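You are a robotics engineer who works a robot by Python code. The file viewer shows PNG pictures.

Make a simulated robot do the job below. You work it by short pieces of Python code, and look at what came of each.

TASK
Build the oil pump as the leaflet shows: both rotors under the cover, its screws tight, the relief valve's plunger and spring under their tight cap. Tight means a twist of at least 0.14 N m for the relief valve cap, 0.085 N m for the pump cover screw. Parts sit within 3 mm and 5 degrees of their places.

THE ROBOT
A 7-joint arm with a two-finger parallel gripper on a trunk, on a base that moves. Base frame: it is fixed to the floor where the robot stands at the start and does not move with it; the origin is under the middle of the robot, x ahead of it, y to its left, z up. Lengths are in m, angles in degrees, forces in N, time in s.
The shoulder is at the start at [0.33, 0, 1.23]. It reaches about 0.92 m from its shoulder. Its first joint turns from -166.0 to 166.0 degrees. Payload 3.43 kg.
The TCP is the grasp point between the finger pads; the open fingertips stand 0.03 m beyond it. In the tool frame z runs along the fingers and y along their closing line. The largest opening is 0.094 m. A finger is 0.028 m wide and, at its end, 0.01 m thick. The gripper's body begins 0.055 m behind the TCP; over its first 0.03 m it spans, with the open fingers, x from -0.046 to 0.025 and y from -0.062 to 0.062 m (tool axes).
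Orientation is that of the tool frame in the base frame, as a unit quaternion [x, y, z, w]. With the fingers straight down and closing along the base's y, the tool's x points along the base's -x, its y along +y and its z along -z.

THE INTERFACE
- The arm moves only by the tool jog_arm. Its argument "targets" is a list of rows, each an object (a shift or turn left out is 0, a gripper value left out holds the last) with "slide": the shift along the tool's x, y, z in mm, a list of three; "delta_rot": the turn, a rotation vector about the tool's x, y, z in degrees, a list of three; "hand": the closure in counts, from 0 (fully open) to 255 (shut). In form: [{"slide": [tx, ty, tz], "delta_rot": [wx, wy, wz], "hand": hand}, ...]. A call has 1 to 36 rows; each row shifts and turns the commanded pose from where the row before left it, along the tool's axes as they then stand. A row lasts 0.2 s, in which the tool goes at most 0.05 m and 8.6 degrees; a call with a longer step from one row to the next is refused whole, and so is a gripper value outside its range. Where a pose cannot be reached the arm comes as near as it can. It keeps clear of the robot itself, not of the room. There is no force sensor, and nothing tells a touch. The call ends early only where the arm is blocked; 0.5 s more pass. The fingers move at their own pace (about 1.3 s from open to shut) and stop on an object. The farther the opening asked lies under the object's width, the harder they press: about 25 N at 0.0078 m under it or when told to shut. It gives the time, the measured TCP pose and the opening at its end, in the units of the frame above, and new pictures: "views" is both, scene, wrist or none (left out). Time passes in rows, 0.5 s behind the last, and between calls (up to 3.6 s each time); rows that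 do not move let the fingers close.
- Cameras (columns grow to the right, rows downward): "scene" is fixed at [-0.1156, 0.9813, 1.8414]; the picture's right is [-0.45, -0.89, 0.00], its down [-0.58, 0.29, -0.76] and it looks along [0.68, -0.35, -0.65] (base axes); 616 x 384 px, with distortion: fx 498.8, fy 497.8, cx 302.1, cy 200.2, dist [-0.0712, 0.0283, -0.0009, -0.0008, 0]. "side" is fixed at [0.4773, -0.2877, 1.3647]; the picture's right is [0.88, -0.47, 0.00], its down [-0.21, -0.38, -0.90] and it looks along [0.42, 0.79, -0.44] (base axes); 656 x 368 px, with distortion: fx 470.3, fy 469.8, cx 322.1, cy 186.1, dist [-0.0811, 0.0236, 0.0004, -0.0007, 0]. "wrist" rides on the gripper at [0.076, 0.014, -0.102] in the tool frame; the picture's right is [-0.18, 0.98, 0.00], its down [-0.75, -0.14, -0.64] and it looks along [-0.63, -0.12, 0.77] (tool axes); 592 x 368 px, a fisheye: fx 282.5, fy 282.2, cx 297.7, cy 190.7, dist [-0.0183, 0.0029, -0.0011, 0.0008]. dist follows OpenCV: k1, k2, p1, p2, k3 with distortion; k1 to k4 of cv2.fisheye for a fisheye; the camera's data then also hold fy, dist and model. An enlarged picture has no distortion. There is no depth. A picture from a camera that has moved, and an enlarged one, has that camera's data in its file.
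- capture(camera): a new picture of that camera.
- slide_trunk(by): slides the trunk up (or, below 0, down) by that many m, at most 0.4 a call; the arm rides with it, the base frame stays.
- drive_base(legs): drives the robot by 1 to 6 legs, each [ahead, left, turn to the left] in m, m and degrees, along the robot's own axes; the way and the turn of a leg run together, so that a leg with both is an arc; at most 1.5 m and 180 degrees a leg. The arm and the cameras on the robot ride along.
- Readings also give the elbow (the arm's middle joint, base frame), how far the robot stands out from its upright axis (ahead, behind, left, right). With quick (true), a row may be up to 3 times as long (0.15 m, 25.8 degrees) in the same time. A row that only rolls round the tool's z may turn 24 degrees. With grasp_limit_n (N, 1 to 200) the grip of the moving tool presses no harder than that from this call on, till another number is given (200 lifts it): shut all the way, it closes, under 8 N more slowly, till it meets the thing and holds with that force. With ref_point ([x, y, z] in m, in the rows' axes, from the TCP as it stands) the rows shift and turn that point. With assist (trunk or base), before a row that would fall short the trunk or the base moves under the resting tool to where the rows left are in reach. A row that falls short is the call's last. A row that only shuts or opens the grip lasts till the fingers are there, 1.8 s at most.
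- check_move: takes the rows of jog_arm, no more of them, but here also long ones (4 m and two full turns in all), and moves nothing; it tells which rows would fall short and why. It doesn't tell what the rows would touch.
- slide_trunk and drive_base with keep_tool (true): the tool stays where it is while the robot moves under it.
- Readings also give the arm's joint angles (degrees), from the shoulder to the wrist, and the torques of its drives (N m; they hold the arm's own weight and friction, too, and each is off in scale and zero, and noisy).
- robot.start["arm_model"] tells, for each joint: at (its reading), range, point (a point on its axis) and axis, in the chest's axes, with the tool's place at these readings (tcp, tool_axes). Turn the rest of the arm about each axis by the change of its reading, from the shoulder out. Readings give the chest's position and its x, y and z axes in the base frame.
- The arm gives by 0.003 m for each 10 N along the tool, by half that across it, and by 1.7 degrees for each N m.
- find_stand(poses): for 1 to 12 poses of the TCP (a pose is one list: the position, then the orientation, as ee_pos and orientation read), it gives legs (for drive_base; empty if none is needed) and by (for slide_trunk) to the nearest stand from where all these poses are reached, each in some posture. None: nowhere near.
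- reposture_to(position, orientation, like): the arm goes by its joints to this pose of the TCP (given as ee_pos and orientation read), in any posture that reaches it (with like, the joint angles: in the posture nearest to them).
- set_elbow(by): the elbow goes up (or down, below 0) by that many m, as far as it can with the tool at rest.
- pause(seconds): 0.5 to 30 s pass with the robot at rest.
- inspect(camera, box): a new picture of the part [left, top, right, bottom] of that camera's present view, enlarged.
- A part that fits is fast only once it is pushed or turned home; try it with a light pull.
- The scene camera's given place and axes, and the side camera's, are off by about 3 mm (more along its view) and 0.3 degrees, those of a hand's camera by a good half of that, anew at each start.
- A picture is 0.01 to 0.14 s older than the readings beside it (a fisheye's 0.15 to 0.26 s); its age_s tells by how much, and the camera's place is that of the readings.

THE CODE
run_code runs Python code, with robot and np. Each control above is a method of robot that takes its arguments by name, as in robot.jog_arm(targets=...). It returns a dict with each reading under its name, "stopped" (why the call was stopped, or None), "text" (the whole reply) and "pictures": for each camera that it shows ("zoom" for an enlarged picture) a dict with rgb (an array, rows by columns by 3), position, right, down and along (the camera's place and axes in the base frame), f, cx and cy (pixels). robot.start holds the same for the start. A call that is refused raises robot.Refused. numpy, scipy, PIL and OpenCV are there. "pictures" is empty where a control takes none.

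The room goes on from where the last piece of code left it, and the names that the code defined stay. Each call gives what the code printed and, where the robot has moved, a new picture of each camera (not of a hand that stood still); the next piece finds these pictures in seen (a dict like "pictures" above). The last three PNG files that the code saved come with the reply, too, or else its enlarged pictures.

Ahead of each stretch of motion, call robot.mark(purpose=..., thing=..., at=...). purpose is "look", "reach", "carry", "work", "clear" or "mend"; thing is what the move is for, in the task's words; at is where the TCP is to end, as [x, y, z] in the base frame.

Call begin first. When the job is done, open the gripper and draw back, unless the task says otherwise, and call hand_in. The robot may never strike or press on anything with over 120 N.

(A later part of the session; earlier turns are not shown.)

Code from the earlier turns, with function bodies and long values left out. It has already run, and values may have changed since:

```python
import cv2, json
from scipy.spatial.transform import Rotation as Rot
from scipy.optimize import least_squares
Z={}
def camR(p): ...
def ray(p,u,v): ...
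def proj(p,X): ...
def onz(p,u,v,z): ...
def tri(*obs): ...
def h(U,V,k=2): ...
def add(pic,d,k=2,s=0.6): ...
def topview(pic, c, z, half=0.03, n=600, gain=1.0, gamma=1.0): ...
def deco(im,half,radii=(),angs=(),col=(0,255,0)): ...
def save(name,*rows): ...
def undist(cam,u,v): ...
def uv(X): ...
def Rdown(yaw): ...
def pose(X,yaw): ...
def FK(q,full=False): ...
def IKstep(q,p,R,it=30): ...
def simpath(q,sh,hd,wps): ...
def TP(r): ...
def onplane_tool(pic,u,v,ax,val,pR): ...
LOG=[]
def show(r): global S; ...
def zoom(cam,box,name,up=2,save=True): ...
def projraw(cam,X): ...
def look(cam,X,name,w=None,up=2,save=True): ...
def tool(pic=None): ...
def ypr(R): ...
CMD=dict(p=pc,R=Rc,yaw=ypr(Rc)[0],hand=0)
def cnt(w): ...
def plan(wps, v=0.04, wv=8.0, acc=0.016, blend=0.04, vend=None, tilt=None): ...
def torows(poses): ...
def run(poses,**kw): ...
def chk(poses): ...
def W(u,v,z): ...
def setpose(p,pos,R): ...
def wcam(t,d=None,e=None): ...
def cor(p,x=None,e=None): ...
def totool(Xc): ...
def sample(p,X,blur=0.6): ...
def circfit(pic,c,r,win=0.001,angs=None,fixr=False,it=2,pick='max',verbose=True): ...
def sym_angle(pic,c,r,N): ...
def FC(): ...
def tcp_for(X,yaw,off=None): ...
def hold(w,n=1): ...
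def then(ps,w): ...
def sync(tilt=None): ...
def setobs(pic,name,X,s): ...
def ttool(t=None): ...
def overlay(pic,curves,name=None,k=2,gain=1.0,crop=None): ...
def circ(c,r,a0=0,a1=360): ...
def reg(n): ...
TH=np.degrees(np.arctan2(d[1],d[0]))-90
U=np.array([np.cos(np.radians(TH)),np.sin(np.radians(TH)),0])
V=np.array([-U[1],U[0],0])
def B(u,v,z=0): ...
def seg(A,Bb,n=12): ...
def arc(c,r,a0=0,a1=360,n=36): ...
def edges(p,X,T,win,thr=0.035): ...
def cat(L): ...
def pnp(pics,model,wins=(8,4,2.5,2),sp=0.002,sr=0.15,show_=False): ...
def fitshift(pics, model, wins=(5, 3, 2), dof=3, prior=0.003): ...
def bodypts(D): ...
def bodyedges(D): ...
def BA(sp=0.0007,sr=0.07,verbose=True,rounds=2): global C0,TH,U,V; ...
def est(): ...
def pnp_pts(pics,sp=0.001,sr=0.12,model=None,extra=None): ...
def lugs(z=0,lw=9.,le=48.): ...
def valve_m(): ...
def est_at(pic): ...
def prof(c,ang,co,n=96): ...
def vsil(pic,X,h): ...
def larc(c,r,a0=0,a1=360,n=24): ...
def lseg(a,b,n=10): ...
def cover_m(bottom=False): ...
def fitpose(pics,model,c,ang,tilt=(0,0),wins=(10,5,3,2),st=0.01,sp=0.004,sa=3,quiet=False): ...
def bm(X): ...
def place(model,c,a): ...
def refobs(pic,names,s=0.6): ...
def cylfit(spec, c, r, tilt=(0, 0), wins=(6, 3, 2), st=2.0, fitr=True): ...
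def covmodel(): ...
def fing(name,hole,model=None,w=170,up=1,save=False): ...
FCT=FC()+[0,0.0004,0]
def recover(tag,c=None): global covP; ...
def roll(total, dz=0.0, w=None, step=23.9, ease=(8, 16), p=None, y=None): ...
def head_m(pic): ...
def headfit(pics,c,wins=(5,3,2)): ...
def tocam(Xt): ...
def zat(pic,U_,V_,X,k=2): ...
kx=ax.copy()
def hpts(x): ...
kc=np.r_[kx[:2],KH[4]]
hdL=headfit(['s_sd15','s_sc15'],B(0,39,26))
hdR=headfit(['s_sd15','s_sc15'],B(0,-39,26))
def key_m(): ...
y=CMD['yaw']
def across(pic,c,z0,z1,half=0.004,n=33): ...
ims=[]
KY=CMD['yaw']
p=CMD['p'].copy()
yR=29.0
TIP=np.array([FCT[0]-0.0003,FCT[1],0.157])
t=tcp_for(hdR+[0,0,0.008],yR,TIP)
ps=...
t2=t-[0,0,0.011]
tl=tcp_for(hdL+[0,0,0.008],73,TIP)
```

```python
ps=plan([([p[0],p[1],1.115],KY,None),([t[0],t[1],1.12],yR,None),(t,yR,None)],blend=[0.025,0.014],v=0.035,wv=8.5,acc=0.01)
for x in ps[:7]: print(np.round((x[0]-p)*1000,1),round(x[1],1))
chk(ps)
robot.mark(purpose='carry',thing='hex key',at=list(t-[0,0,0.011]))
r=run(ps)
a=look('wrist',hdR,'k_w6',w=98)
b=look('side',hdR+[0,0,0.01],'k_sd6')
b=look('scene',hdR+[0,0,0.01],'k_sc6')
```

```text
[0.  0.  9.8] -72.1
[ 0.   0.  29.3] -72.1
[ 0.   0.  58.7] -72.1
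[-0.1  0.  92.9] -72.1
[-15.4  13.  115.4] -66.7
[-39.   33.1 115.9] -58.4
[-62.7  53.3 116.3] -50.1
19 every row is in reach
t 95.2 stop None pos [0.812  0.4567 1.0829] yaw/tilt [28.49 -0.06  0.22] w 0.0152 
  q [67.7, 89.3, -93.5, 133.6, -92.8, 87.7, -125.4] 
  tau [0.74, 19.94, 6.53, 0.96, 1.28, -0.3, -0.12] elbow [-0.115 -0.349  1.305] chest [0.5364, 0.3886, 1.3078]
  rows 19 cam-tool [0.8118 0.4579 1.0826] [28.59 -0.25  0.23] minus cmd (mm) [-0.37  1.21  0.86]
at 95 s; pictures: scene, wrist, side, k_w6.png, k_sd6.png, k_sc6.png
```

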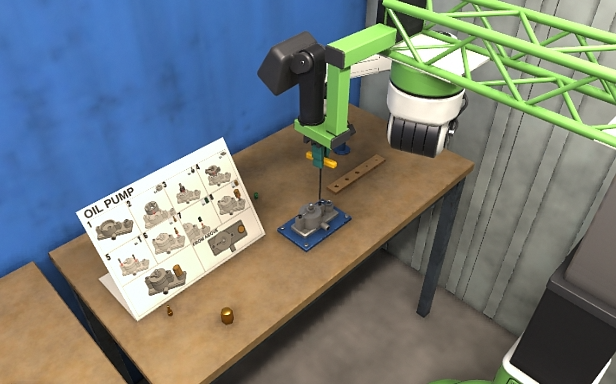

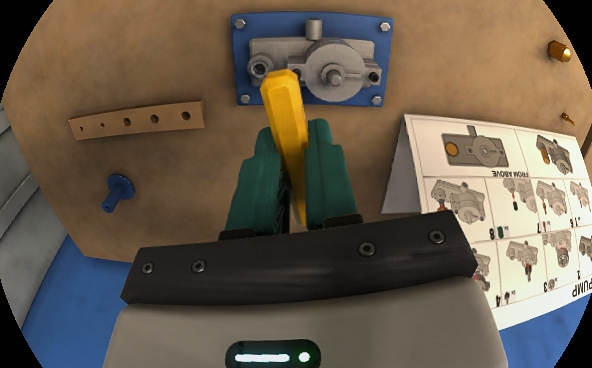

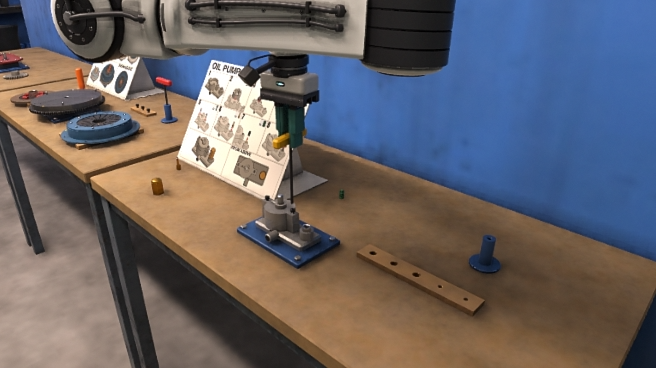

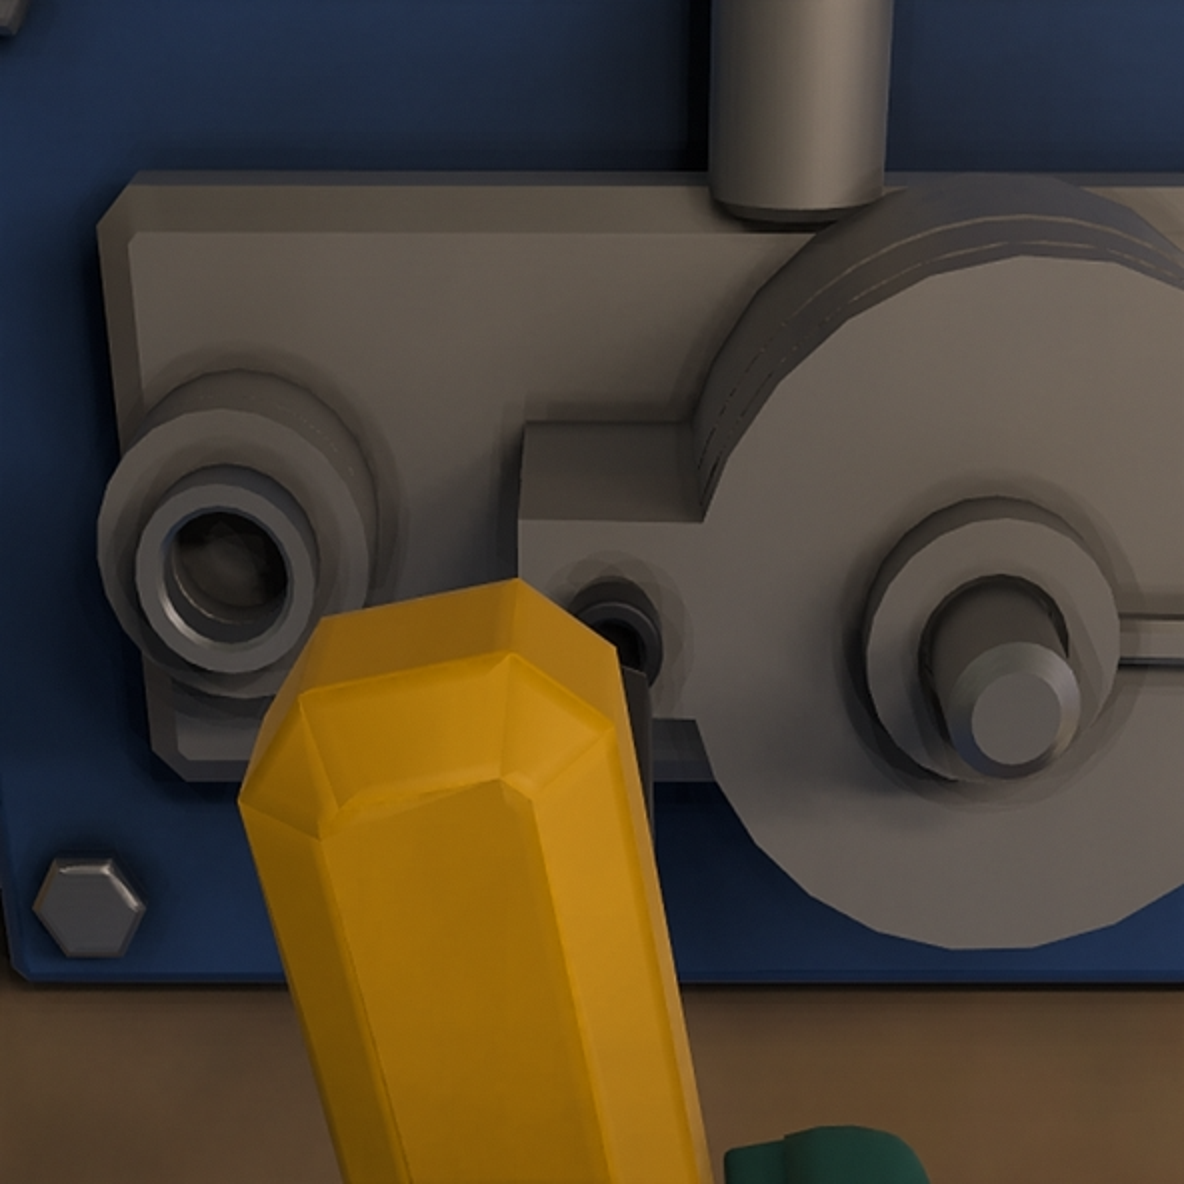

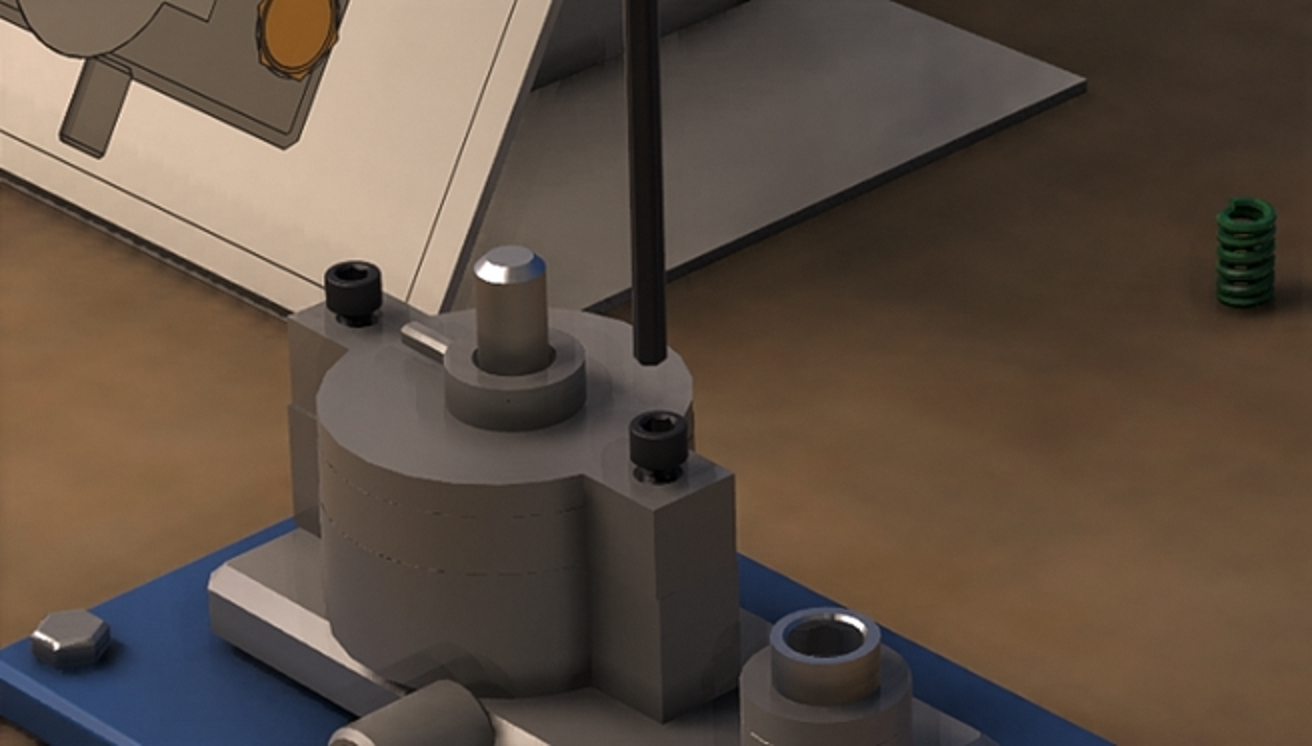

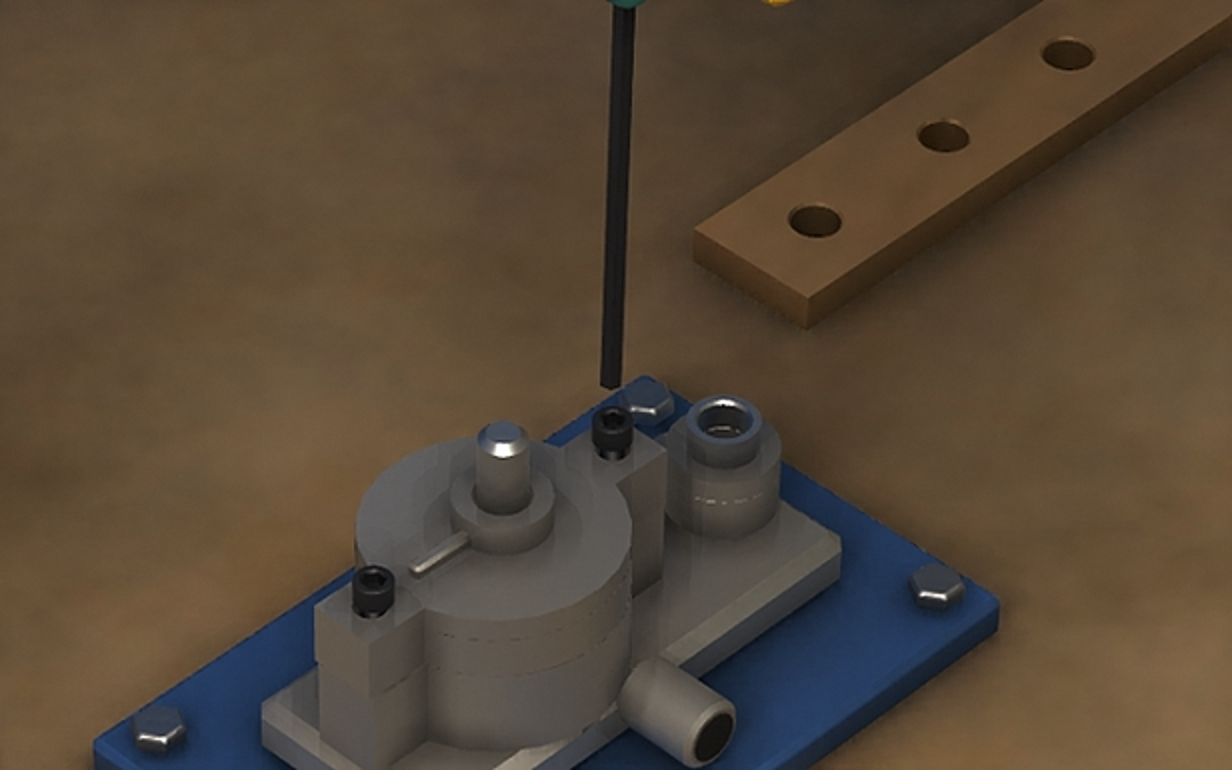

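```python
def keytip(hd,z0=0.014,guess=None,findtip=True,show_=False,cams=('side','scene')):
    spec={}
    if 'side' in cams: look('side',hd+[0,0,0.02],'kk_sd',save=False); spec['kk_sd']=(z0,0.075)
    if 'scene' in cams: look('scene',hd+[0,0,0.02],'kk_sc',save=False); spec['kk_sc']=(z0+0.002,0.10)
    ax,ln=cylfit(spec,hd if guess is None else np.r_[guess[:2],hd[2]],0.0026,wins=(9,5,3,2),st=1.0)
    d=np.array([0,0,1.])+np.radians(ln[0])*U+np.radians(ln[1])*V; zt=None
    if findtip and 'side' in cams:
        zz=np.arange(0.030,0.0,-0.0001); I=sample(cor('kk_sd'),ax+zz[:,None]*d).mean(1)
        j=np.argmax(I>I[:40].mean()+25); zt=zz[j]+0.0011   # the near corner hides about 1.1 mm
    off=bm(ax)-bm(hd)
    print('   key axis minus socket (u,v) mm',np.round(off[:2],2),'tip above head mm',None if zt is None else round(zt*1000,2))
    if show_: save('kk',[overlay(n,[circ(hd,0.0048)],k=k,gain=1.8,crop=(hd+[0,0,0.002],250)) for n,k in(('kk_sc',8),('kk_sd',6)) if n in spec])
    return off[:2],zt
off,zt=keytip(hdR,show_=True)
```

```text
cyl ['kk_sd', 'kk_sc'] n 96 inl 89 body mm [ -0.13 -37.71  25.94] lean [-0.19 -0.51] r 2.5
   key axis minus socket (u,v) mm [-0.13  1.46] tip above head mm 11.7
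at 95 s; pictures: kk.png
```

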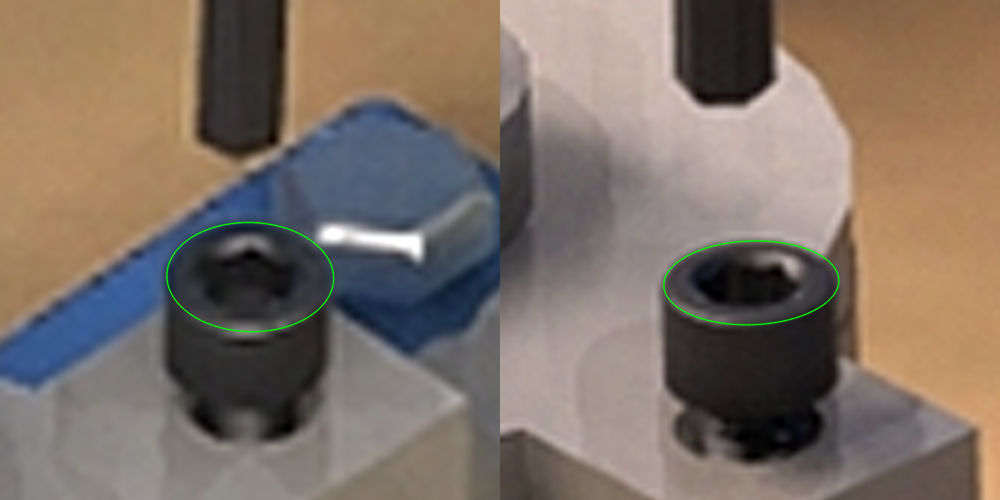

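```python
p=CMD['p']+(0.1*U-1.2*V)/1000
r=run([(p-[0,0,d/1000],yR,None) for d in (2.5,6,8.5,9.7)])
off,zt=keytip(hdR,z0=0.006,show_=True)
```

```text
t 96.4 stop None pos [0.8133 0.4545 1.0719] yaw/tilt [28.49 -0.03  0.11] w 0.0152 
  q [68.0, 88.5, -95.0, 133.2, -94.4, 87.1, -126.0] 
  tau [1.83, 20.79, 7.03, 1.51, 1.48, -0.18, -0.19] elbow [-0.118 -0.352  1.295] chest [0.5364, 0.3885, 1.3078]
  rows 4 cam-tool [0.8135 0.4555 1.0719] [28.66 -0.2   0.12] minus cmd (mm) [ 0.86  0.   -0.08]
cyl ['kk_sd', 'kk_sc'] n 96 inl 85 body mm [  1.1  -40.12  25.94] lean [-0.17 -0.51] r 2.47
   key axis minus socket (u,v) mm [ 1.1  -0.95] tip above head mm 31.1
at 96 s; pictures: scene, wrist, side, kk.png
```

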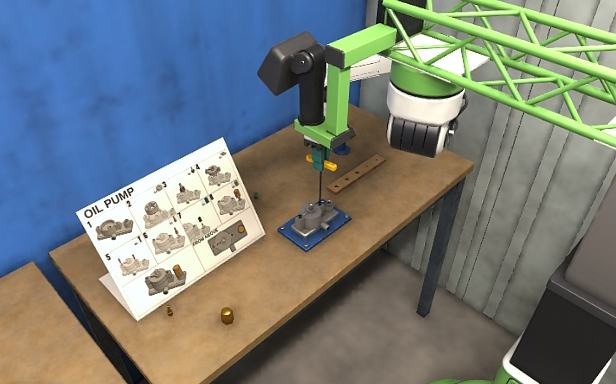

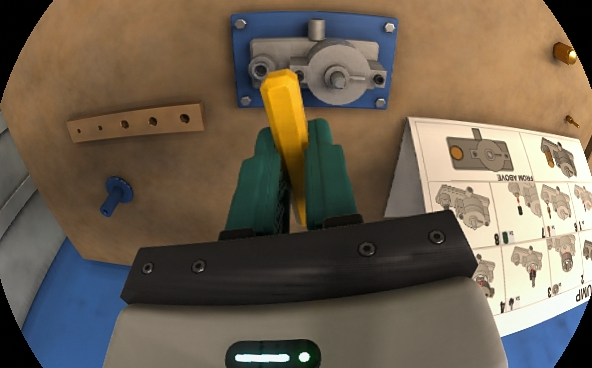

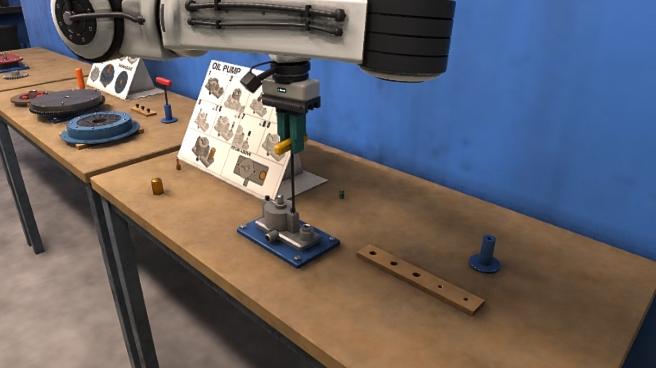

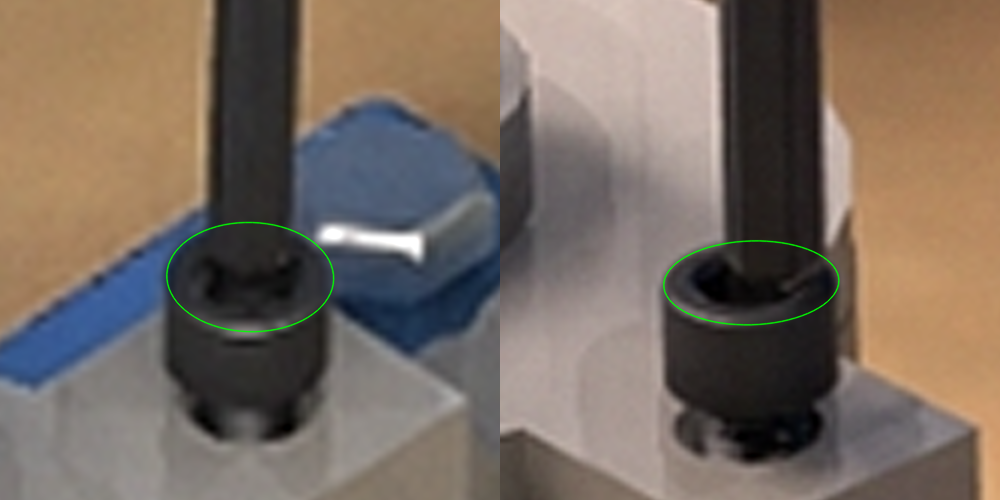

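```python
p=CMD['p']+(-1.0*U+0.85*V)/1000
r=run([(p,yR,None),(p,yR,None)])
off,zt=keytip(hdR,z0=0.006,show_=True,findtip=False)
```

```text
t 96.9 stop None pos [0.8123 0.4566 1.0717] yaw/tilt [28.6  -0.17  0.19] w 0.0152 
  q [68.0, 88.5, -95.0, 133.3, -94.5, 87.1, -125.8] 
  tau [0.35, 19.69, 6.86, 1.19, 1.33, -0.21, -0.05] elbow [-0.114 -0.351  1.294] chest [0.5364, 0.3886, 1.3078]
  rows 2 cam-tool [0.813  0.456  1.0723] [28.59 -0.16  0.17] minus cmd (mm) [ 1.6  -0.05  0.25]
cyl ['kk_sd', 'kk_sc'] n 96 inl 89 body mm [  0.59 -39.74  25.94] lean [-0.19 -0.51] r 2.5
   key axis minus socket (u,v) mm [ 0.58 -0.57] tip above head mm None
at 97 s; pictures: scene, wrist, side, kk.png
```

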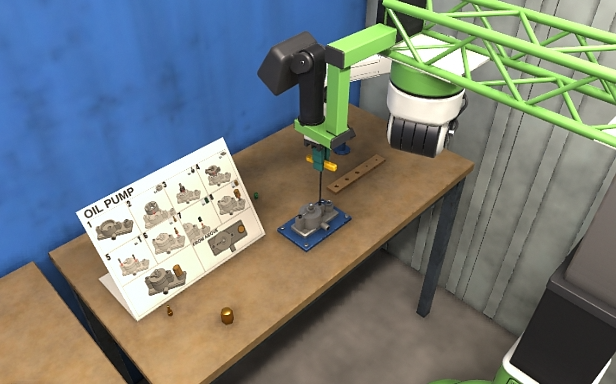

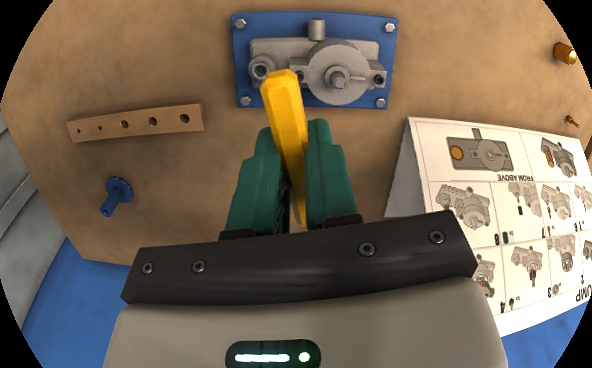

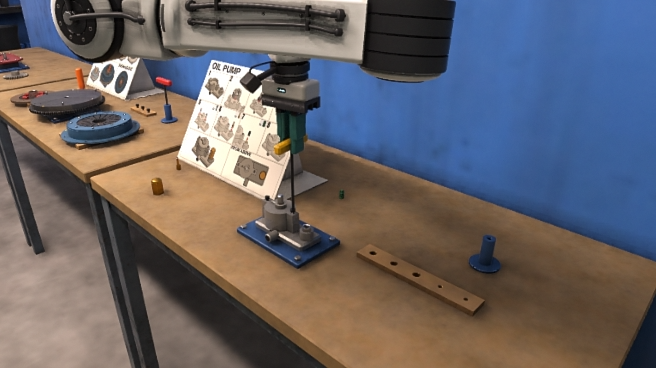

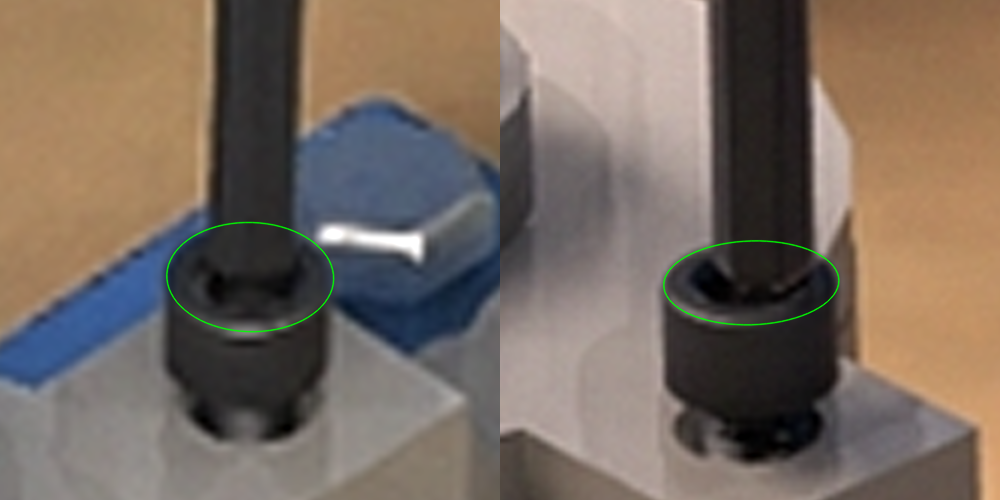

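```python
from scipy.spatial import ConvexHull
import itertools
def handle_verts(L=45,w=8,hh=9,c=3.9):
    Vs=[]
    for sx,sy,sz in itertools.product((1,-1),repeat=3):
        Vs+=[(sx*L,sy*(w-c),sz*(hh-c)),(sx*(L-c),sy*w,sz*(hh-c)),(sx*(L-c),sy*(w-c),sz*hh)]
    return np.array(Vs,float)
def silfit(pics,Vs,c,ang,wins=(10,5,3,2),sp=(0.003,0.003,0.004),sa=3,st=0.3,quiet=False):
    # pose of a convex body from its outline
    x0=np.r_[c,np.radians(ang),0,0]; x=x0.copy(); sg=np.r_[sp,np.radians([sa,st,st])]
    RR=lambda x:Rot.from_euler('ZYX',x[3:]).as_matrix()
    for win in wins:
        D=[]
        for n in pics:
            p=cor(n); q=proj(p,x[:3]+Vs@RR(x).T/1000); hv=ConvexHull(q).vertices
            X,T=cat([seg(Vs[a],Vs[b],max(2,int(np.linalg.norm(q[a]-q[b])/3))) for a,b in zip(hv,np.roll(hv,-1))])
            D.append((p,X)+edges(p,x[:3]+X@RR(x).T/1000,T@RR(x).T,win))
        def f(x):
            d=np.concatenate([((proj(p,x[:3]+X[ok]@RR(x).T/1000)-q[ok])*nn[ok]).sum(1) for p,X,q,nn,ok in D])/(0.5*max(1,win/2))
            return np.r_[0.6*np.sign(d)*np.sqrt(np.log1p(d*d)),(x-x0)/sg]
        s=least_squares(f,x,x_scale=[1e-3]*3+[1e-2]*3); x=s.x
    if not quiet: print('sil',pics,'n',len(s.fun)-6,'inl',int((np.abs(s.fun[:-6])<0.7).sum()),'body mm',np.round(bm(x[:3]),2),'ang',np.round(np.degrees(x[3:]),2))
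    return x[:3],np.degrees(x[3:])
HV=handle_verts()
print(silfit(['k_sd2','k_sc'],HV,kc,TH+90)[0]-kc)
def handle(cams=('side','scene')):
    p,R=tool(); c=p+R@[FCT[0],FCT[1],0.0175]; L=[]
    for cam in cams: look(cam,c,'hh_'+cam,save=False); L.append('hh_'+cam)
    return silfit(L,HV,c,CMD['yaw'])
hc0,ha0=handle()
p=CMD['p']+(-0.35*U+0.35*V)/1000
robot.mark(purpose='work',thing='pump cover screw',at=list(p-[0,0,0.0048]))
r=run([(p-[0,0,d/1000],yR,None) for d in (0.2,1.2,2.6,4.0,4.8)])
off,zt=keytip(hdR,z0=0.006,show_=True,findtip=False)
hc1,ha1=handle(); print('went down',(hc0-hc1)[2]*1000)
```

```text
sil ['k_sd2', 'k_sc'] n 333 inl 285 body mm [ 200.22 -360.57   92.08] ang [108.12  -0.18   0.3 ]
[-0.0002 -0.0001  0.0003]
sil ['hh_side', 'hh_scene'] n 184 inl 173 body mm [ -0.22 -41.01 164.84] ang [28.68 -0.3  -0.05]
t 98.1 stop None pos [0.8114 0.4564 1.0671] yaw/tilt [28.6  -0.25  0.05] w 0.0152 
  q [67.9, 88.2, -95.6, 133.4, -95.2, 86.9, -125.6] 
  tau [0.49, 19.65, 5.85, 0.89, 1.19, -0.22, -0.07] elbow [-0.113 -0.354  1.294] chest [0.5364, 0.3885, 1.3079]
  rows 5 cam-tool [0.8119 0.4566 1.0684] [28.6  -0.25  0.28] minus cmd (mm) [0.88 0.38 1.15]
cyl ['kk_sd', 'kk_sc'] n 96 inl 87 body mm [ -0.11 -39.11  25.94] lean [-0.25 -0.5 ] r 2.48
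   key axis minus socket (u,v) mm [-0.11  0.06] tip above head mm None
sil ['hh_side', 'hh_scene'] n 183 inl 151 body mm [ -0.87 -40.22 160.83] ang [28.83 -0.42 -0.01]
went down 4.007284158687341
at 98 s; pictures: scene, wrist, side, kk.png
```

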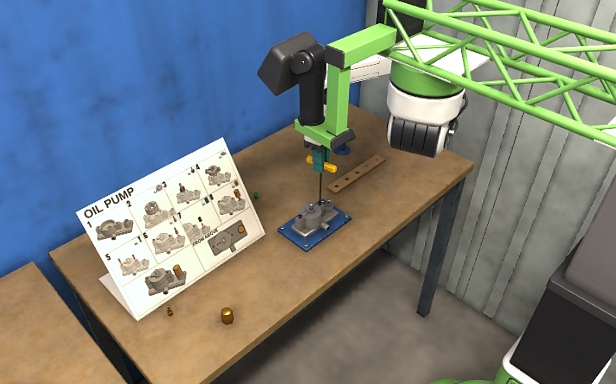

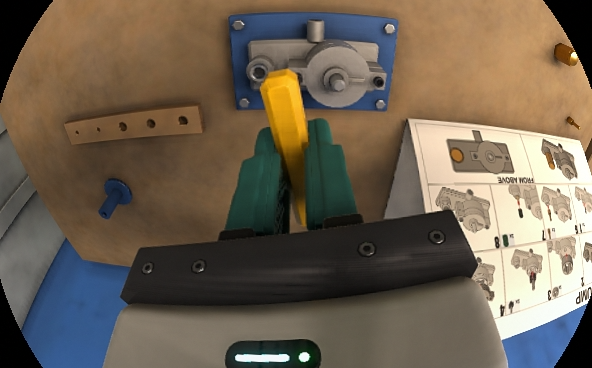

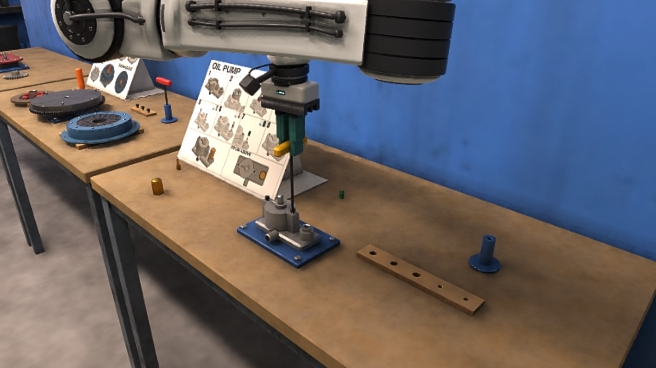

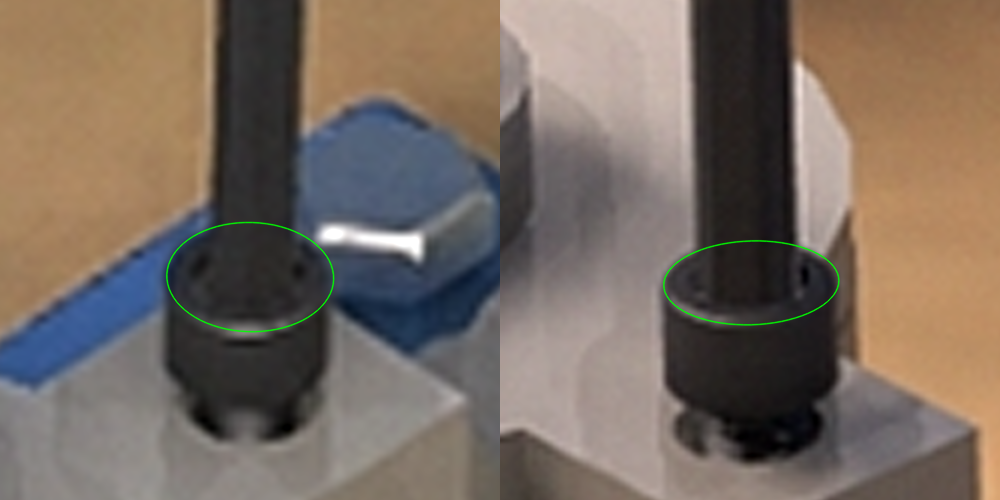

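```python
import inspect as _i
print(handle())
keytip(hdR,findtip=False,show_=True)
ps=roll(291,dz=0.0008); chk(ps)
```

```text
sil ['hh_side', 'hh_scene'] n 183 inl 149 body mm [ -0.89 -40.24 160.83] ang [28.82 -0.42 -0.01]
(array([0.8122, 0.4555, 1.0516]), array([28.8229, -0.4208, -0.0143]))
cyl ['kk_sd', 'kk_sc'] n 96 inl 88 body mm [ -0.09 -39.13  25.94] lean [-0.27 -0.48] r 2.48
   key axis minus socket (u,v) mm [-0.1   0.04] tip above head mm None
15 every row is in reach
at 98 s; pictures: scene, wrist, side, kk.png
```

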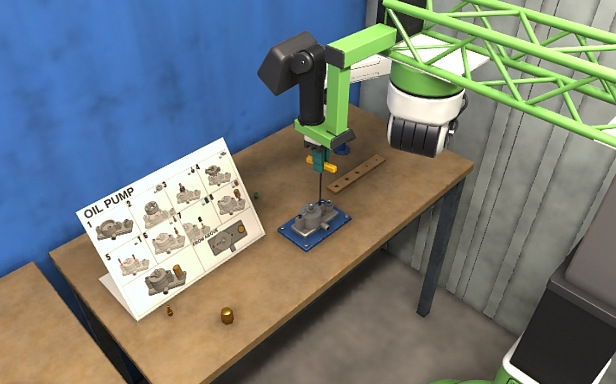

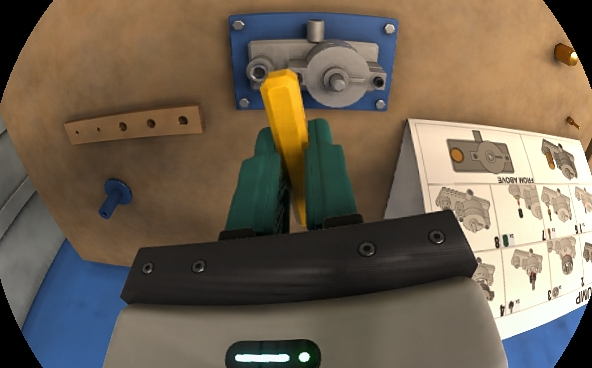

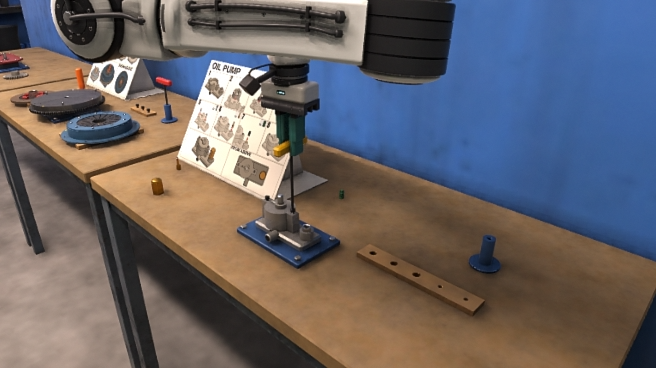

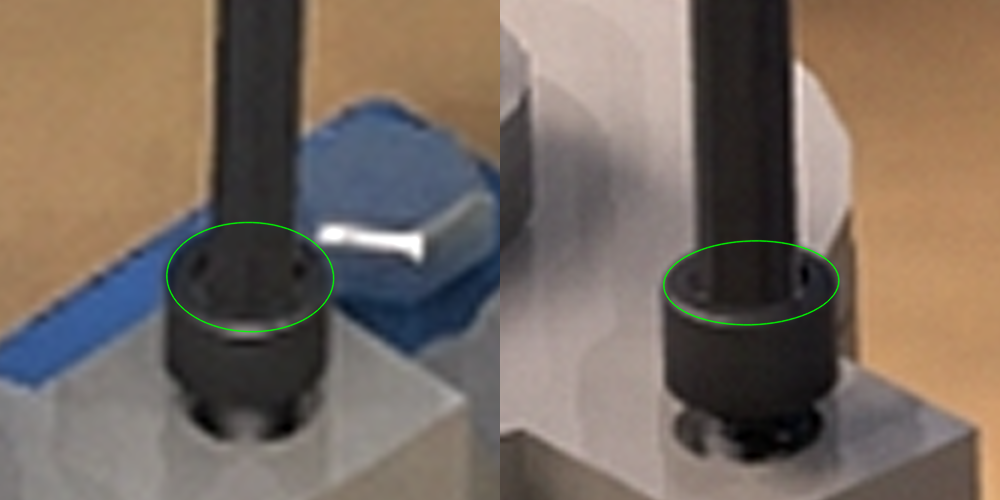

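```python
robot.mark(purpose='work',thing='pump cover screw',at=[float(a) for a in CMD['p']-[0,0,0.0008]])
r=run(roll(291,dz=0.0007))
print(handle(('scene',)))
look('scene',hdR,'h_sc',save=False); look('side',hdR,'h_sd',save=False)
save('kk',[overlay(n,[circ(hdR,0.0048)],k=k,gain=1.8,crop=(hdR+[0,0,0.002],250)) for n,k in(('h_sc',8),('h_sd',6))])
```

```text
t 101.5 stop None pos [0.8116 0.4572 1.068 ] yaw/tilt [98.03 -0.5   0.13] w 0.0152 
  q [68.8, 78.4, -90.9, 133.2, -98.9, 97.0, 163.2] 
  tau [0.7, 20.26, 7.29, 1.13, 0.93, -0.05, -0.03] elbow [-0.123 -0.345  1.235] chest [0.533, 0.3888, 1.3112]
  rows 15 cam-tool [0.8121 0.456  1.0677] [98.05 -0.42  0.18] minus cmd (mm) [ 1.11 -0.25  1.2 ]
sil ['hh_scene'] n 71 inl 70 body mm [ -0.78 -39.53 160.94] ang [-262.35   -0.14    0.11]
(array([0.8121, 0.4562, 1.0517]), array([-262.3487,   -0.1445,    0.1057]))
at 101 s; pictures: scene, wrist, side, kk.png
```

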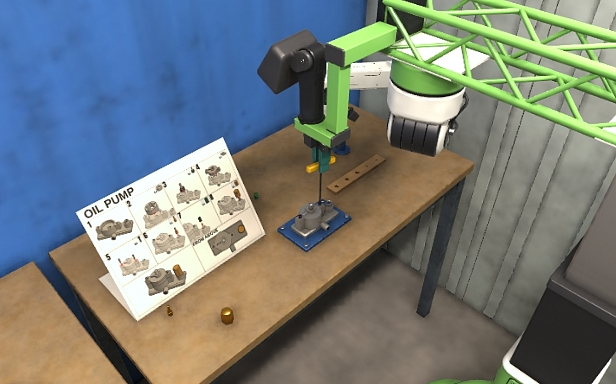

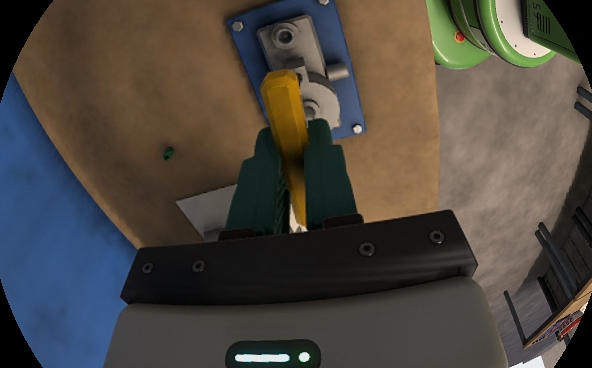

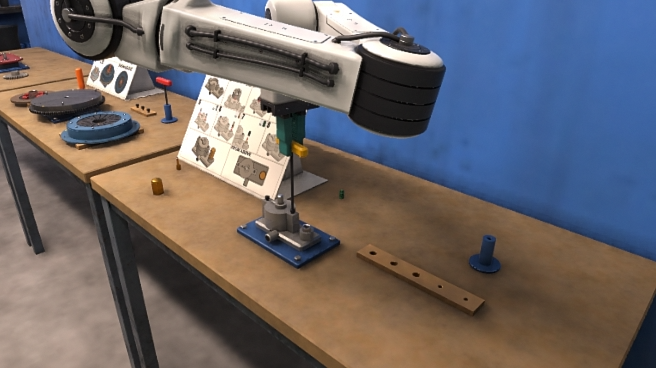

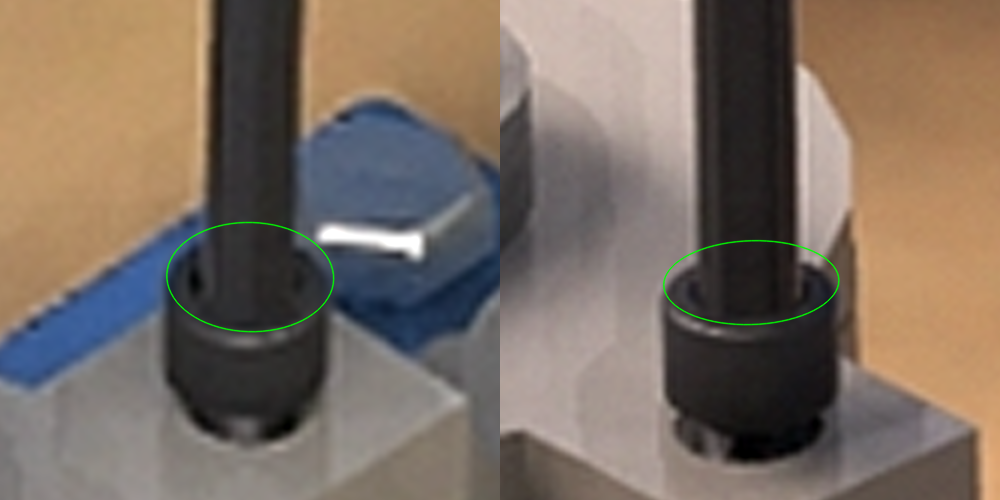

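```python
h1=headfit(['h_sc','h_sd'],hdR-[0,0,0.0008])
print(handle())
keytip(h1,findtip=False)
for rr in LOG[-4:]: print(rr['joint angles'],rr['joint torques'])
```

```text
head ['h_sc', 'h_sd'] inl 61 / 89 body mm [ -0.02 -39.11  25.16]
sil ['hh_side', 'hh_scene'] n 158 inl 145 body mm [  0.05 -40.39 160.2 ] ang [-262.24   -0.05    0.2 ]
(array([0.8131, 0.4556, 1.051 ]), array([-262.2406,   -0.0523,    0.2004]))
cyl ['kk_sd', 'kk_sc'] n 96 inl 94 body mm [ -0.01 -38.96  25.16] lean [ 0.12 -0.68] r 2.58
   key axis minus socket (u,v) mm [0.   0.15] tip above head mm None
[68.0, 88.5, -95.0, 133.2, -94.4, 87.1, -126.0] [1.83, 20.79, 7.03, 1.51, 1.48, -0.18, -0.19]
[68.0, 88.5, -95.0, 133.3, -94.5, 87.1, -125.8] [0.35, 19.69, 6.86, 1.19, 1.33, -0.21, -0.05]
[67.9, 88.2, -95.6, 133.4, -95.2, 86.9, -125.6] [0.49, 19.65, 5.85, 0.89, 1.19, -0.22, -0.07]
[68.8, 78.4, -90.9, 133.2, -98.9, 97.0, 163.2] [0.7, 20.26, 7.29, 1.13, 0.93, -0.05, -0.03]
at 101 s; pictures: 499_zoom.png, 501_zoom.png, 503_zoom.png
```

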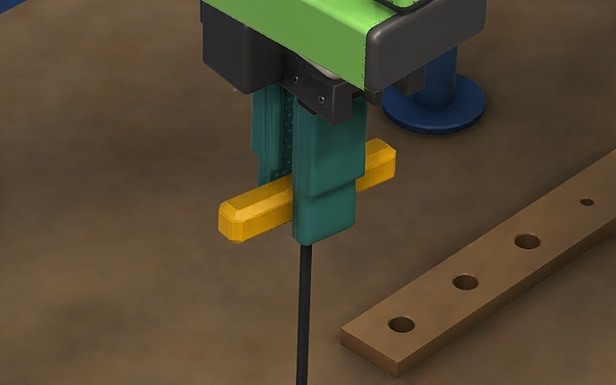

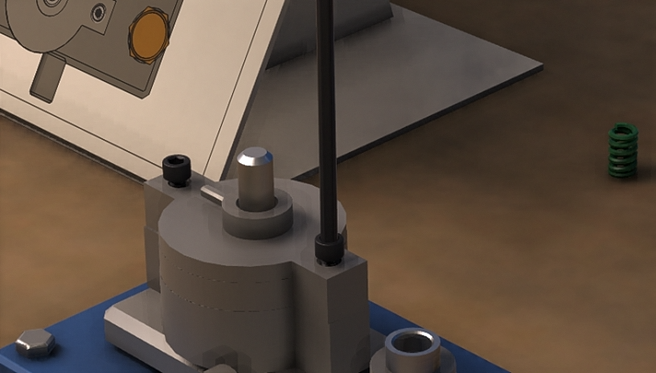

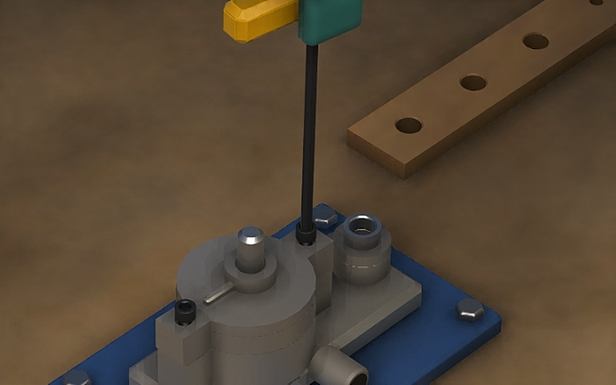

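```python
hdR=np.r_[hdR[:2],h1[2]]
def swing(y1,up=0.006,dxy=(0,0),down=0.0):
    p=CMD['p'].copy(); y=CMD['yaw']
    ps=[(p+[0,0,up*0.3],y+3,None),(p+[0,0,up*0.8],y+6,None),(p+[0,0,up],y+8,None)]
    q=p+[0,0,up]; rr=roll(-(y1-(y+8)),p=q,y=y+8,ease=(8,16))
    d=(dxy[0]*U+dxy[1]*V)/1000; n=len(rr)
    for i,(X,yy,w) in enumerate(rr):
        k=(i+1)/n; ps.append((X+d*k-[0,0,down*max(0,(k-0.6)/0.4)],yy,w))
    return ps
ps=swing(47,0.0065); chk(ps)
robot.mark(purpose='work',thing='pump cover screw',at=[float(a) for a in ps[-1][0]])
r=run(ps)
print(handle()); keytip(hdR,show_=True)
```

```text
18 every row is in reach
t 105.4 stop None pos [0.8115 0.4564 1.0732] yaw/tilt [46.77  0.06  0.15] w 0.0152 
  q [67.3, 93.9, -97.7, 133.4, -92.3, 81.7, -143.5] 
  tau [0.76, 20.6, 7.04, 0.97, 1.51, -0.09, -0.02] elbow [-0.113 -0.347  1.328] chest [0.5341, 0.3884, 1.3053]
  rows 18 cam-tool [0.8122 0.456  1.0733] [46.85 -0.07  0.17] minus cmd (mm) [ 1.25 -0.28  0.33]
sil ['hh_side', 'hh_scene'] n 182 inl 156 body mm [ -0.98 -40.97 166.6 ] ang [47.07 -0.37 -0.07]
(array([0.8123, 0.4547, 1.0574]), array([47.0684, -0.3698, -0.0666]))
cyl ['kk_sd', 'kk_sc'] n 96 inl 95 body mm [ -0.78 -39.8   25.16] lean [-0.04 -0.47] r 2.57
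   key axis minus socket (u,v) mm [-0.79 -0.63] tip above head mm 31.1
at 105 s; pictures: scene, wrist, side, kk.png
```

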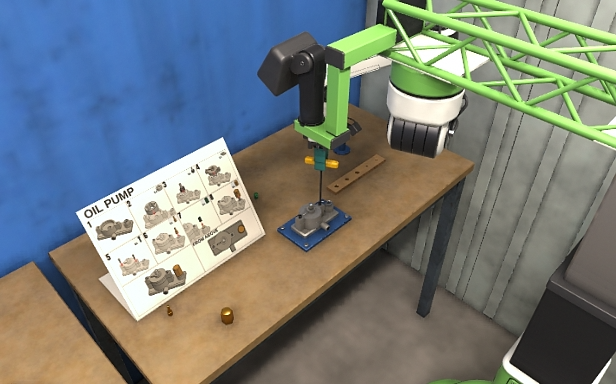

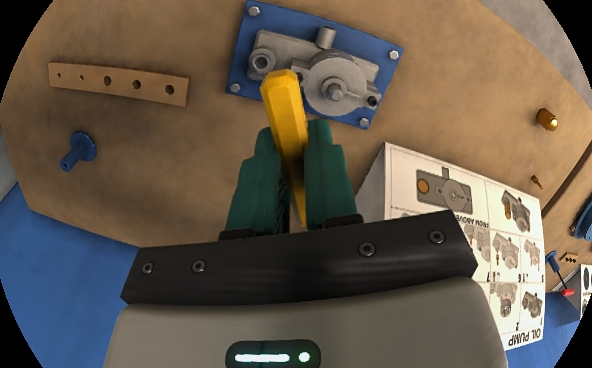

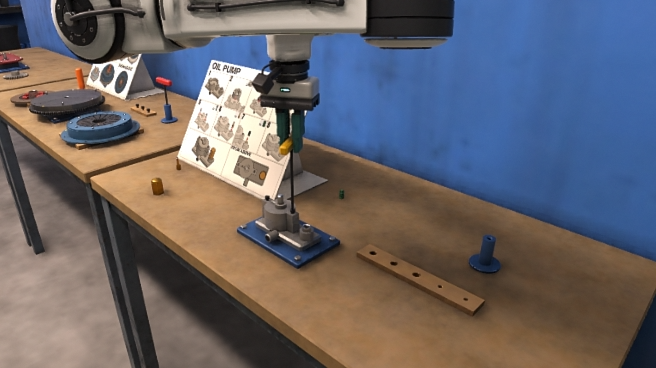

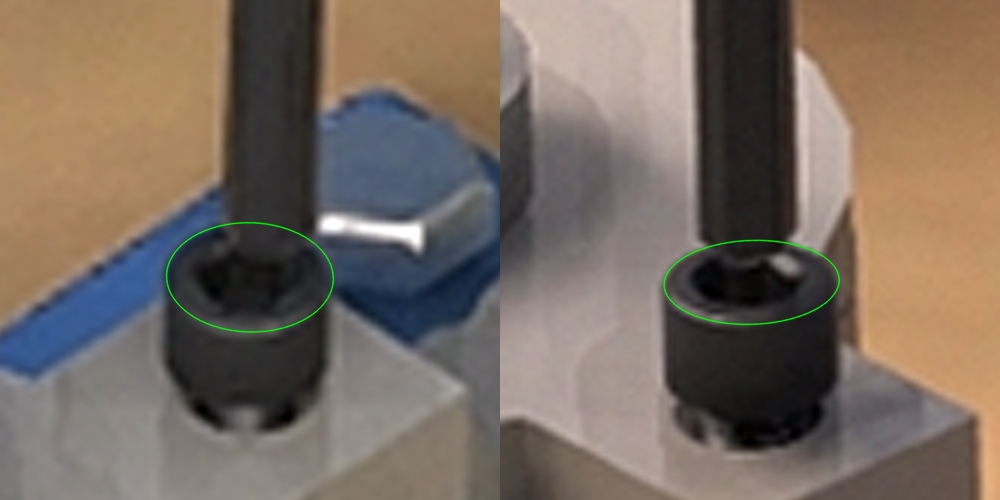

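```python
def down(dz,du=0,dv=0,n=2,dy=0):
    p=CMD['p'].copy(); d=(du*U+dv*V)/1000; y=CMD['yaw']
    return [(p+d*min(1,(i+1)/max(1,n-1))-[0,0,dz/1000*(i+1)/n],y+dy*(i+1)/n,None) for i in range(n)]
r=run(down(2.6,0.65,0.55,n=2))
print(handle()); keytip(hdR,findtip=False,show_=True)
```

```text
t 106.3 stop None pos [0.8116 0.4575 1.0704] yaw/tilt [46.67  0.06  0.15] w 0.0152 
  q [66.8, 93.6, -98.1, 133.4, -92.8, 81.6, -142.9] 
  tau [0.17, 21.01, 7.3, 1.55, 1.38, -0.12, -0.07] elbow [-0.107 -0.346  1.328] chest [0.5342, 0.3883, 1.3053]
  rows 2 cam-tool [0.8117 0.4577 1.0703] [46.6   0.01  0.19] minus cmd (mm) [ 0.29  0.74 -0.07]
sil ['hh_side', 'hh_scene'] n 186 inl 163 body mm [ -0.97 -39.29 163.25] ang [46.77 -0.23 -0.07]
(array([0.8118, 0.4563, 1.054 ]), array([46.7697, -0.2348, -0.0652]))
cyl ['kk_sd', 'kk_sc'] n 96 inl 94 body mm [ -0.83 -38.29  25.16] lean [-0.05 -0.34] r 2.57
   key axis minus socket (u,v) mm [-0.83  0.88] tip above head mm None
at 106 s; pictures: scene, wrist, side, kk.png
```

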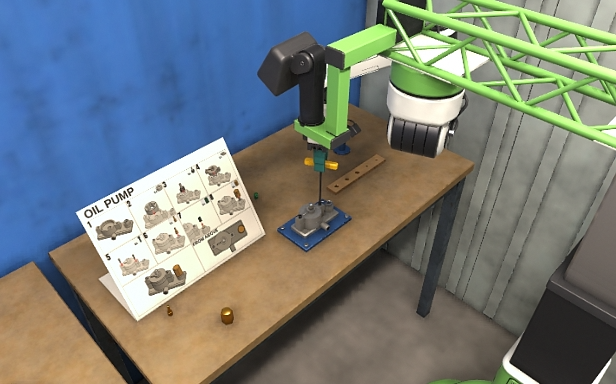

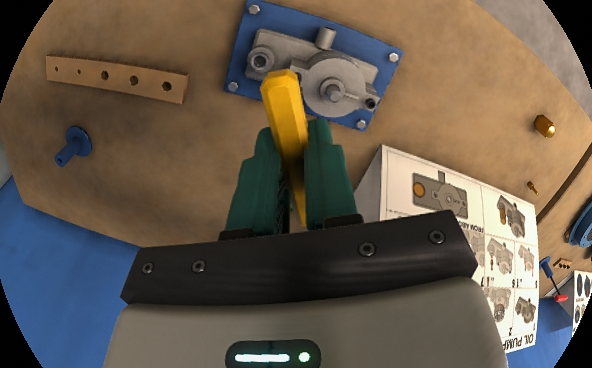

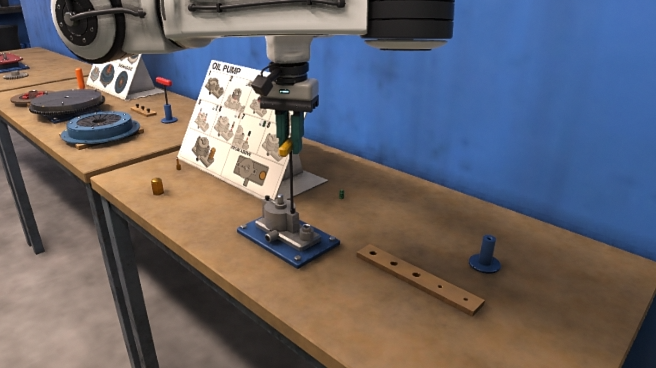

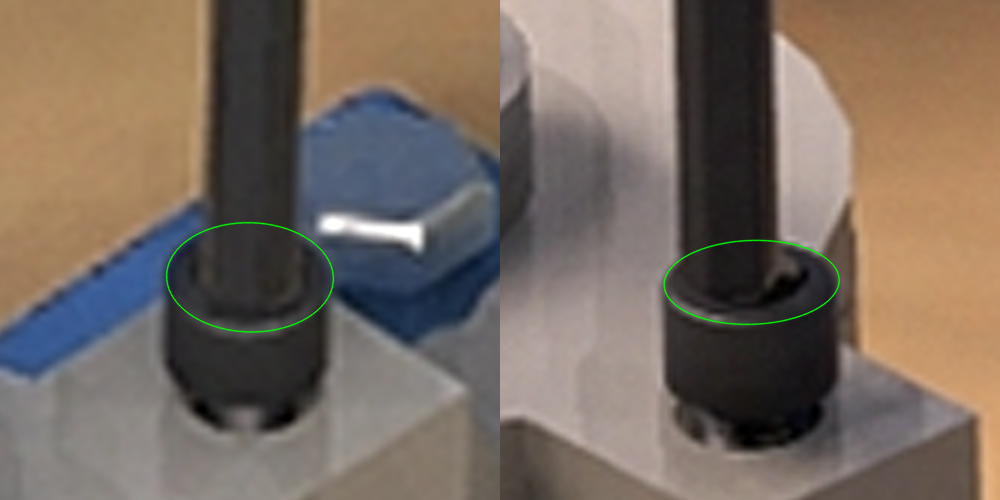

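```python
p=CMD['p'].copy(); d=(0.9*U-1.0*V)/1000; y=CMD['yaw']
ps=[(p+d,y,None),(p+d-[0,0,0.0008],y,None),(p+d-[0,0,0.002],y,None),(p+d-[0,0,0.0032],y,None)]
r=run(ps)
print(handle()); keytip(hdR,findtip=False,show_=True)
```

```text
t 107.3 stop None pos [0.8129 0.4577 1.0666] yaw/tilt [46.67  0.06  0.15] w 0.0152 
  q [67.0, 93.3, -98.5, 133.1, -93.2, 81.3, -143.3] 
  tau [0.9, 20.27, 6.83, 0.82, 1.35, -0.18, -0.13] elbow [-0.106 -0.345  1.324] chest [0.5341, 0.3884, 1.3052]
  rows 4 cam-tool [0.8125 0.4578 1.0669] [46.72 -0.08  0.15] minus cmd (mm) [-0.11  1.53 -0.34]
sil ['hh_side', 'hh_scene'] n 185 inl 159 body mm [  0.09 -40.21 160.31] ang [46.85 -0.33 -0.07]
(array([0.8131, 0.4558, 1.0511]), array([46.8516, -0.3295, -0.0738]))
cyl ['kk_sd', 'kk_sc'] n 96 inl 93 body mm [  0.18 -39.02  25.16] lean [-0.02 -0.43] r 2.57
   key axis minus socket (u,v) mm [0.17 0.15] tip above head mm None
at 107 s; pictures: scene, wrist, side, kk.png
```

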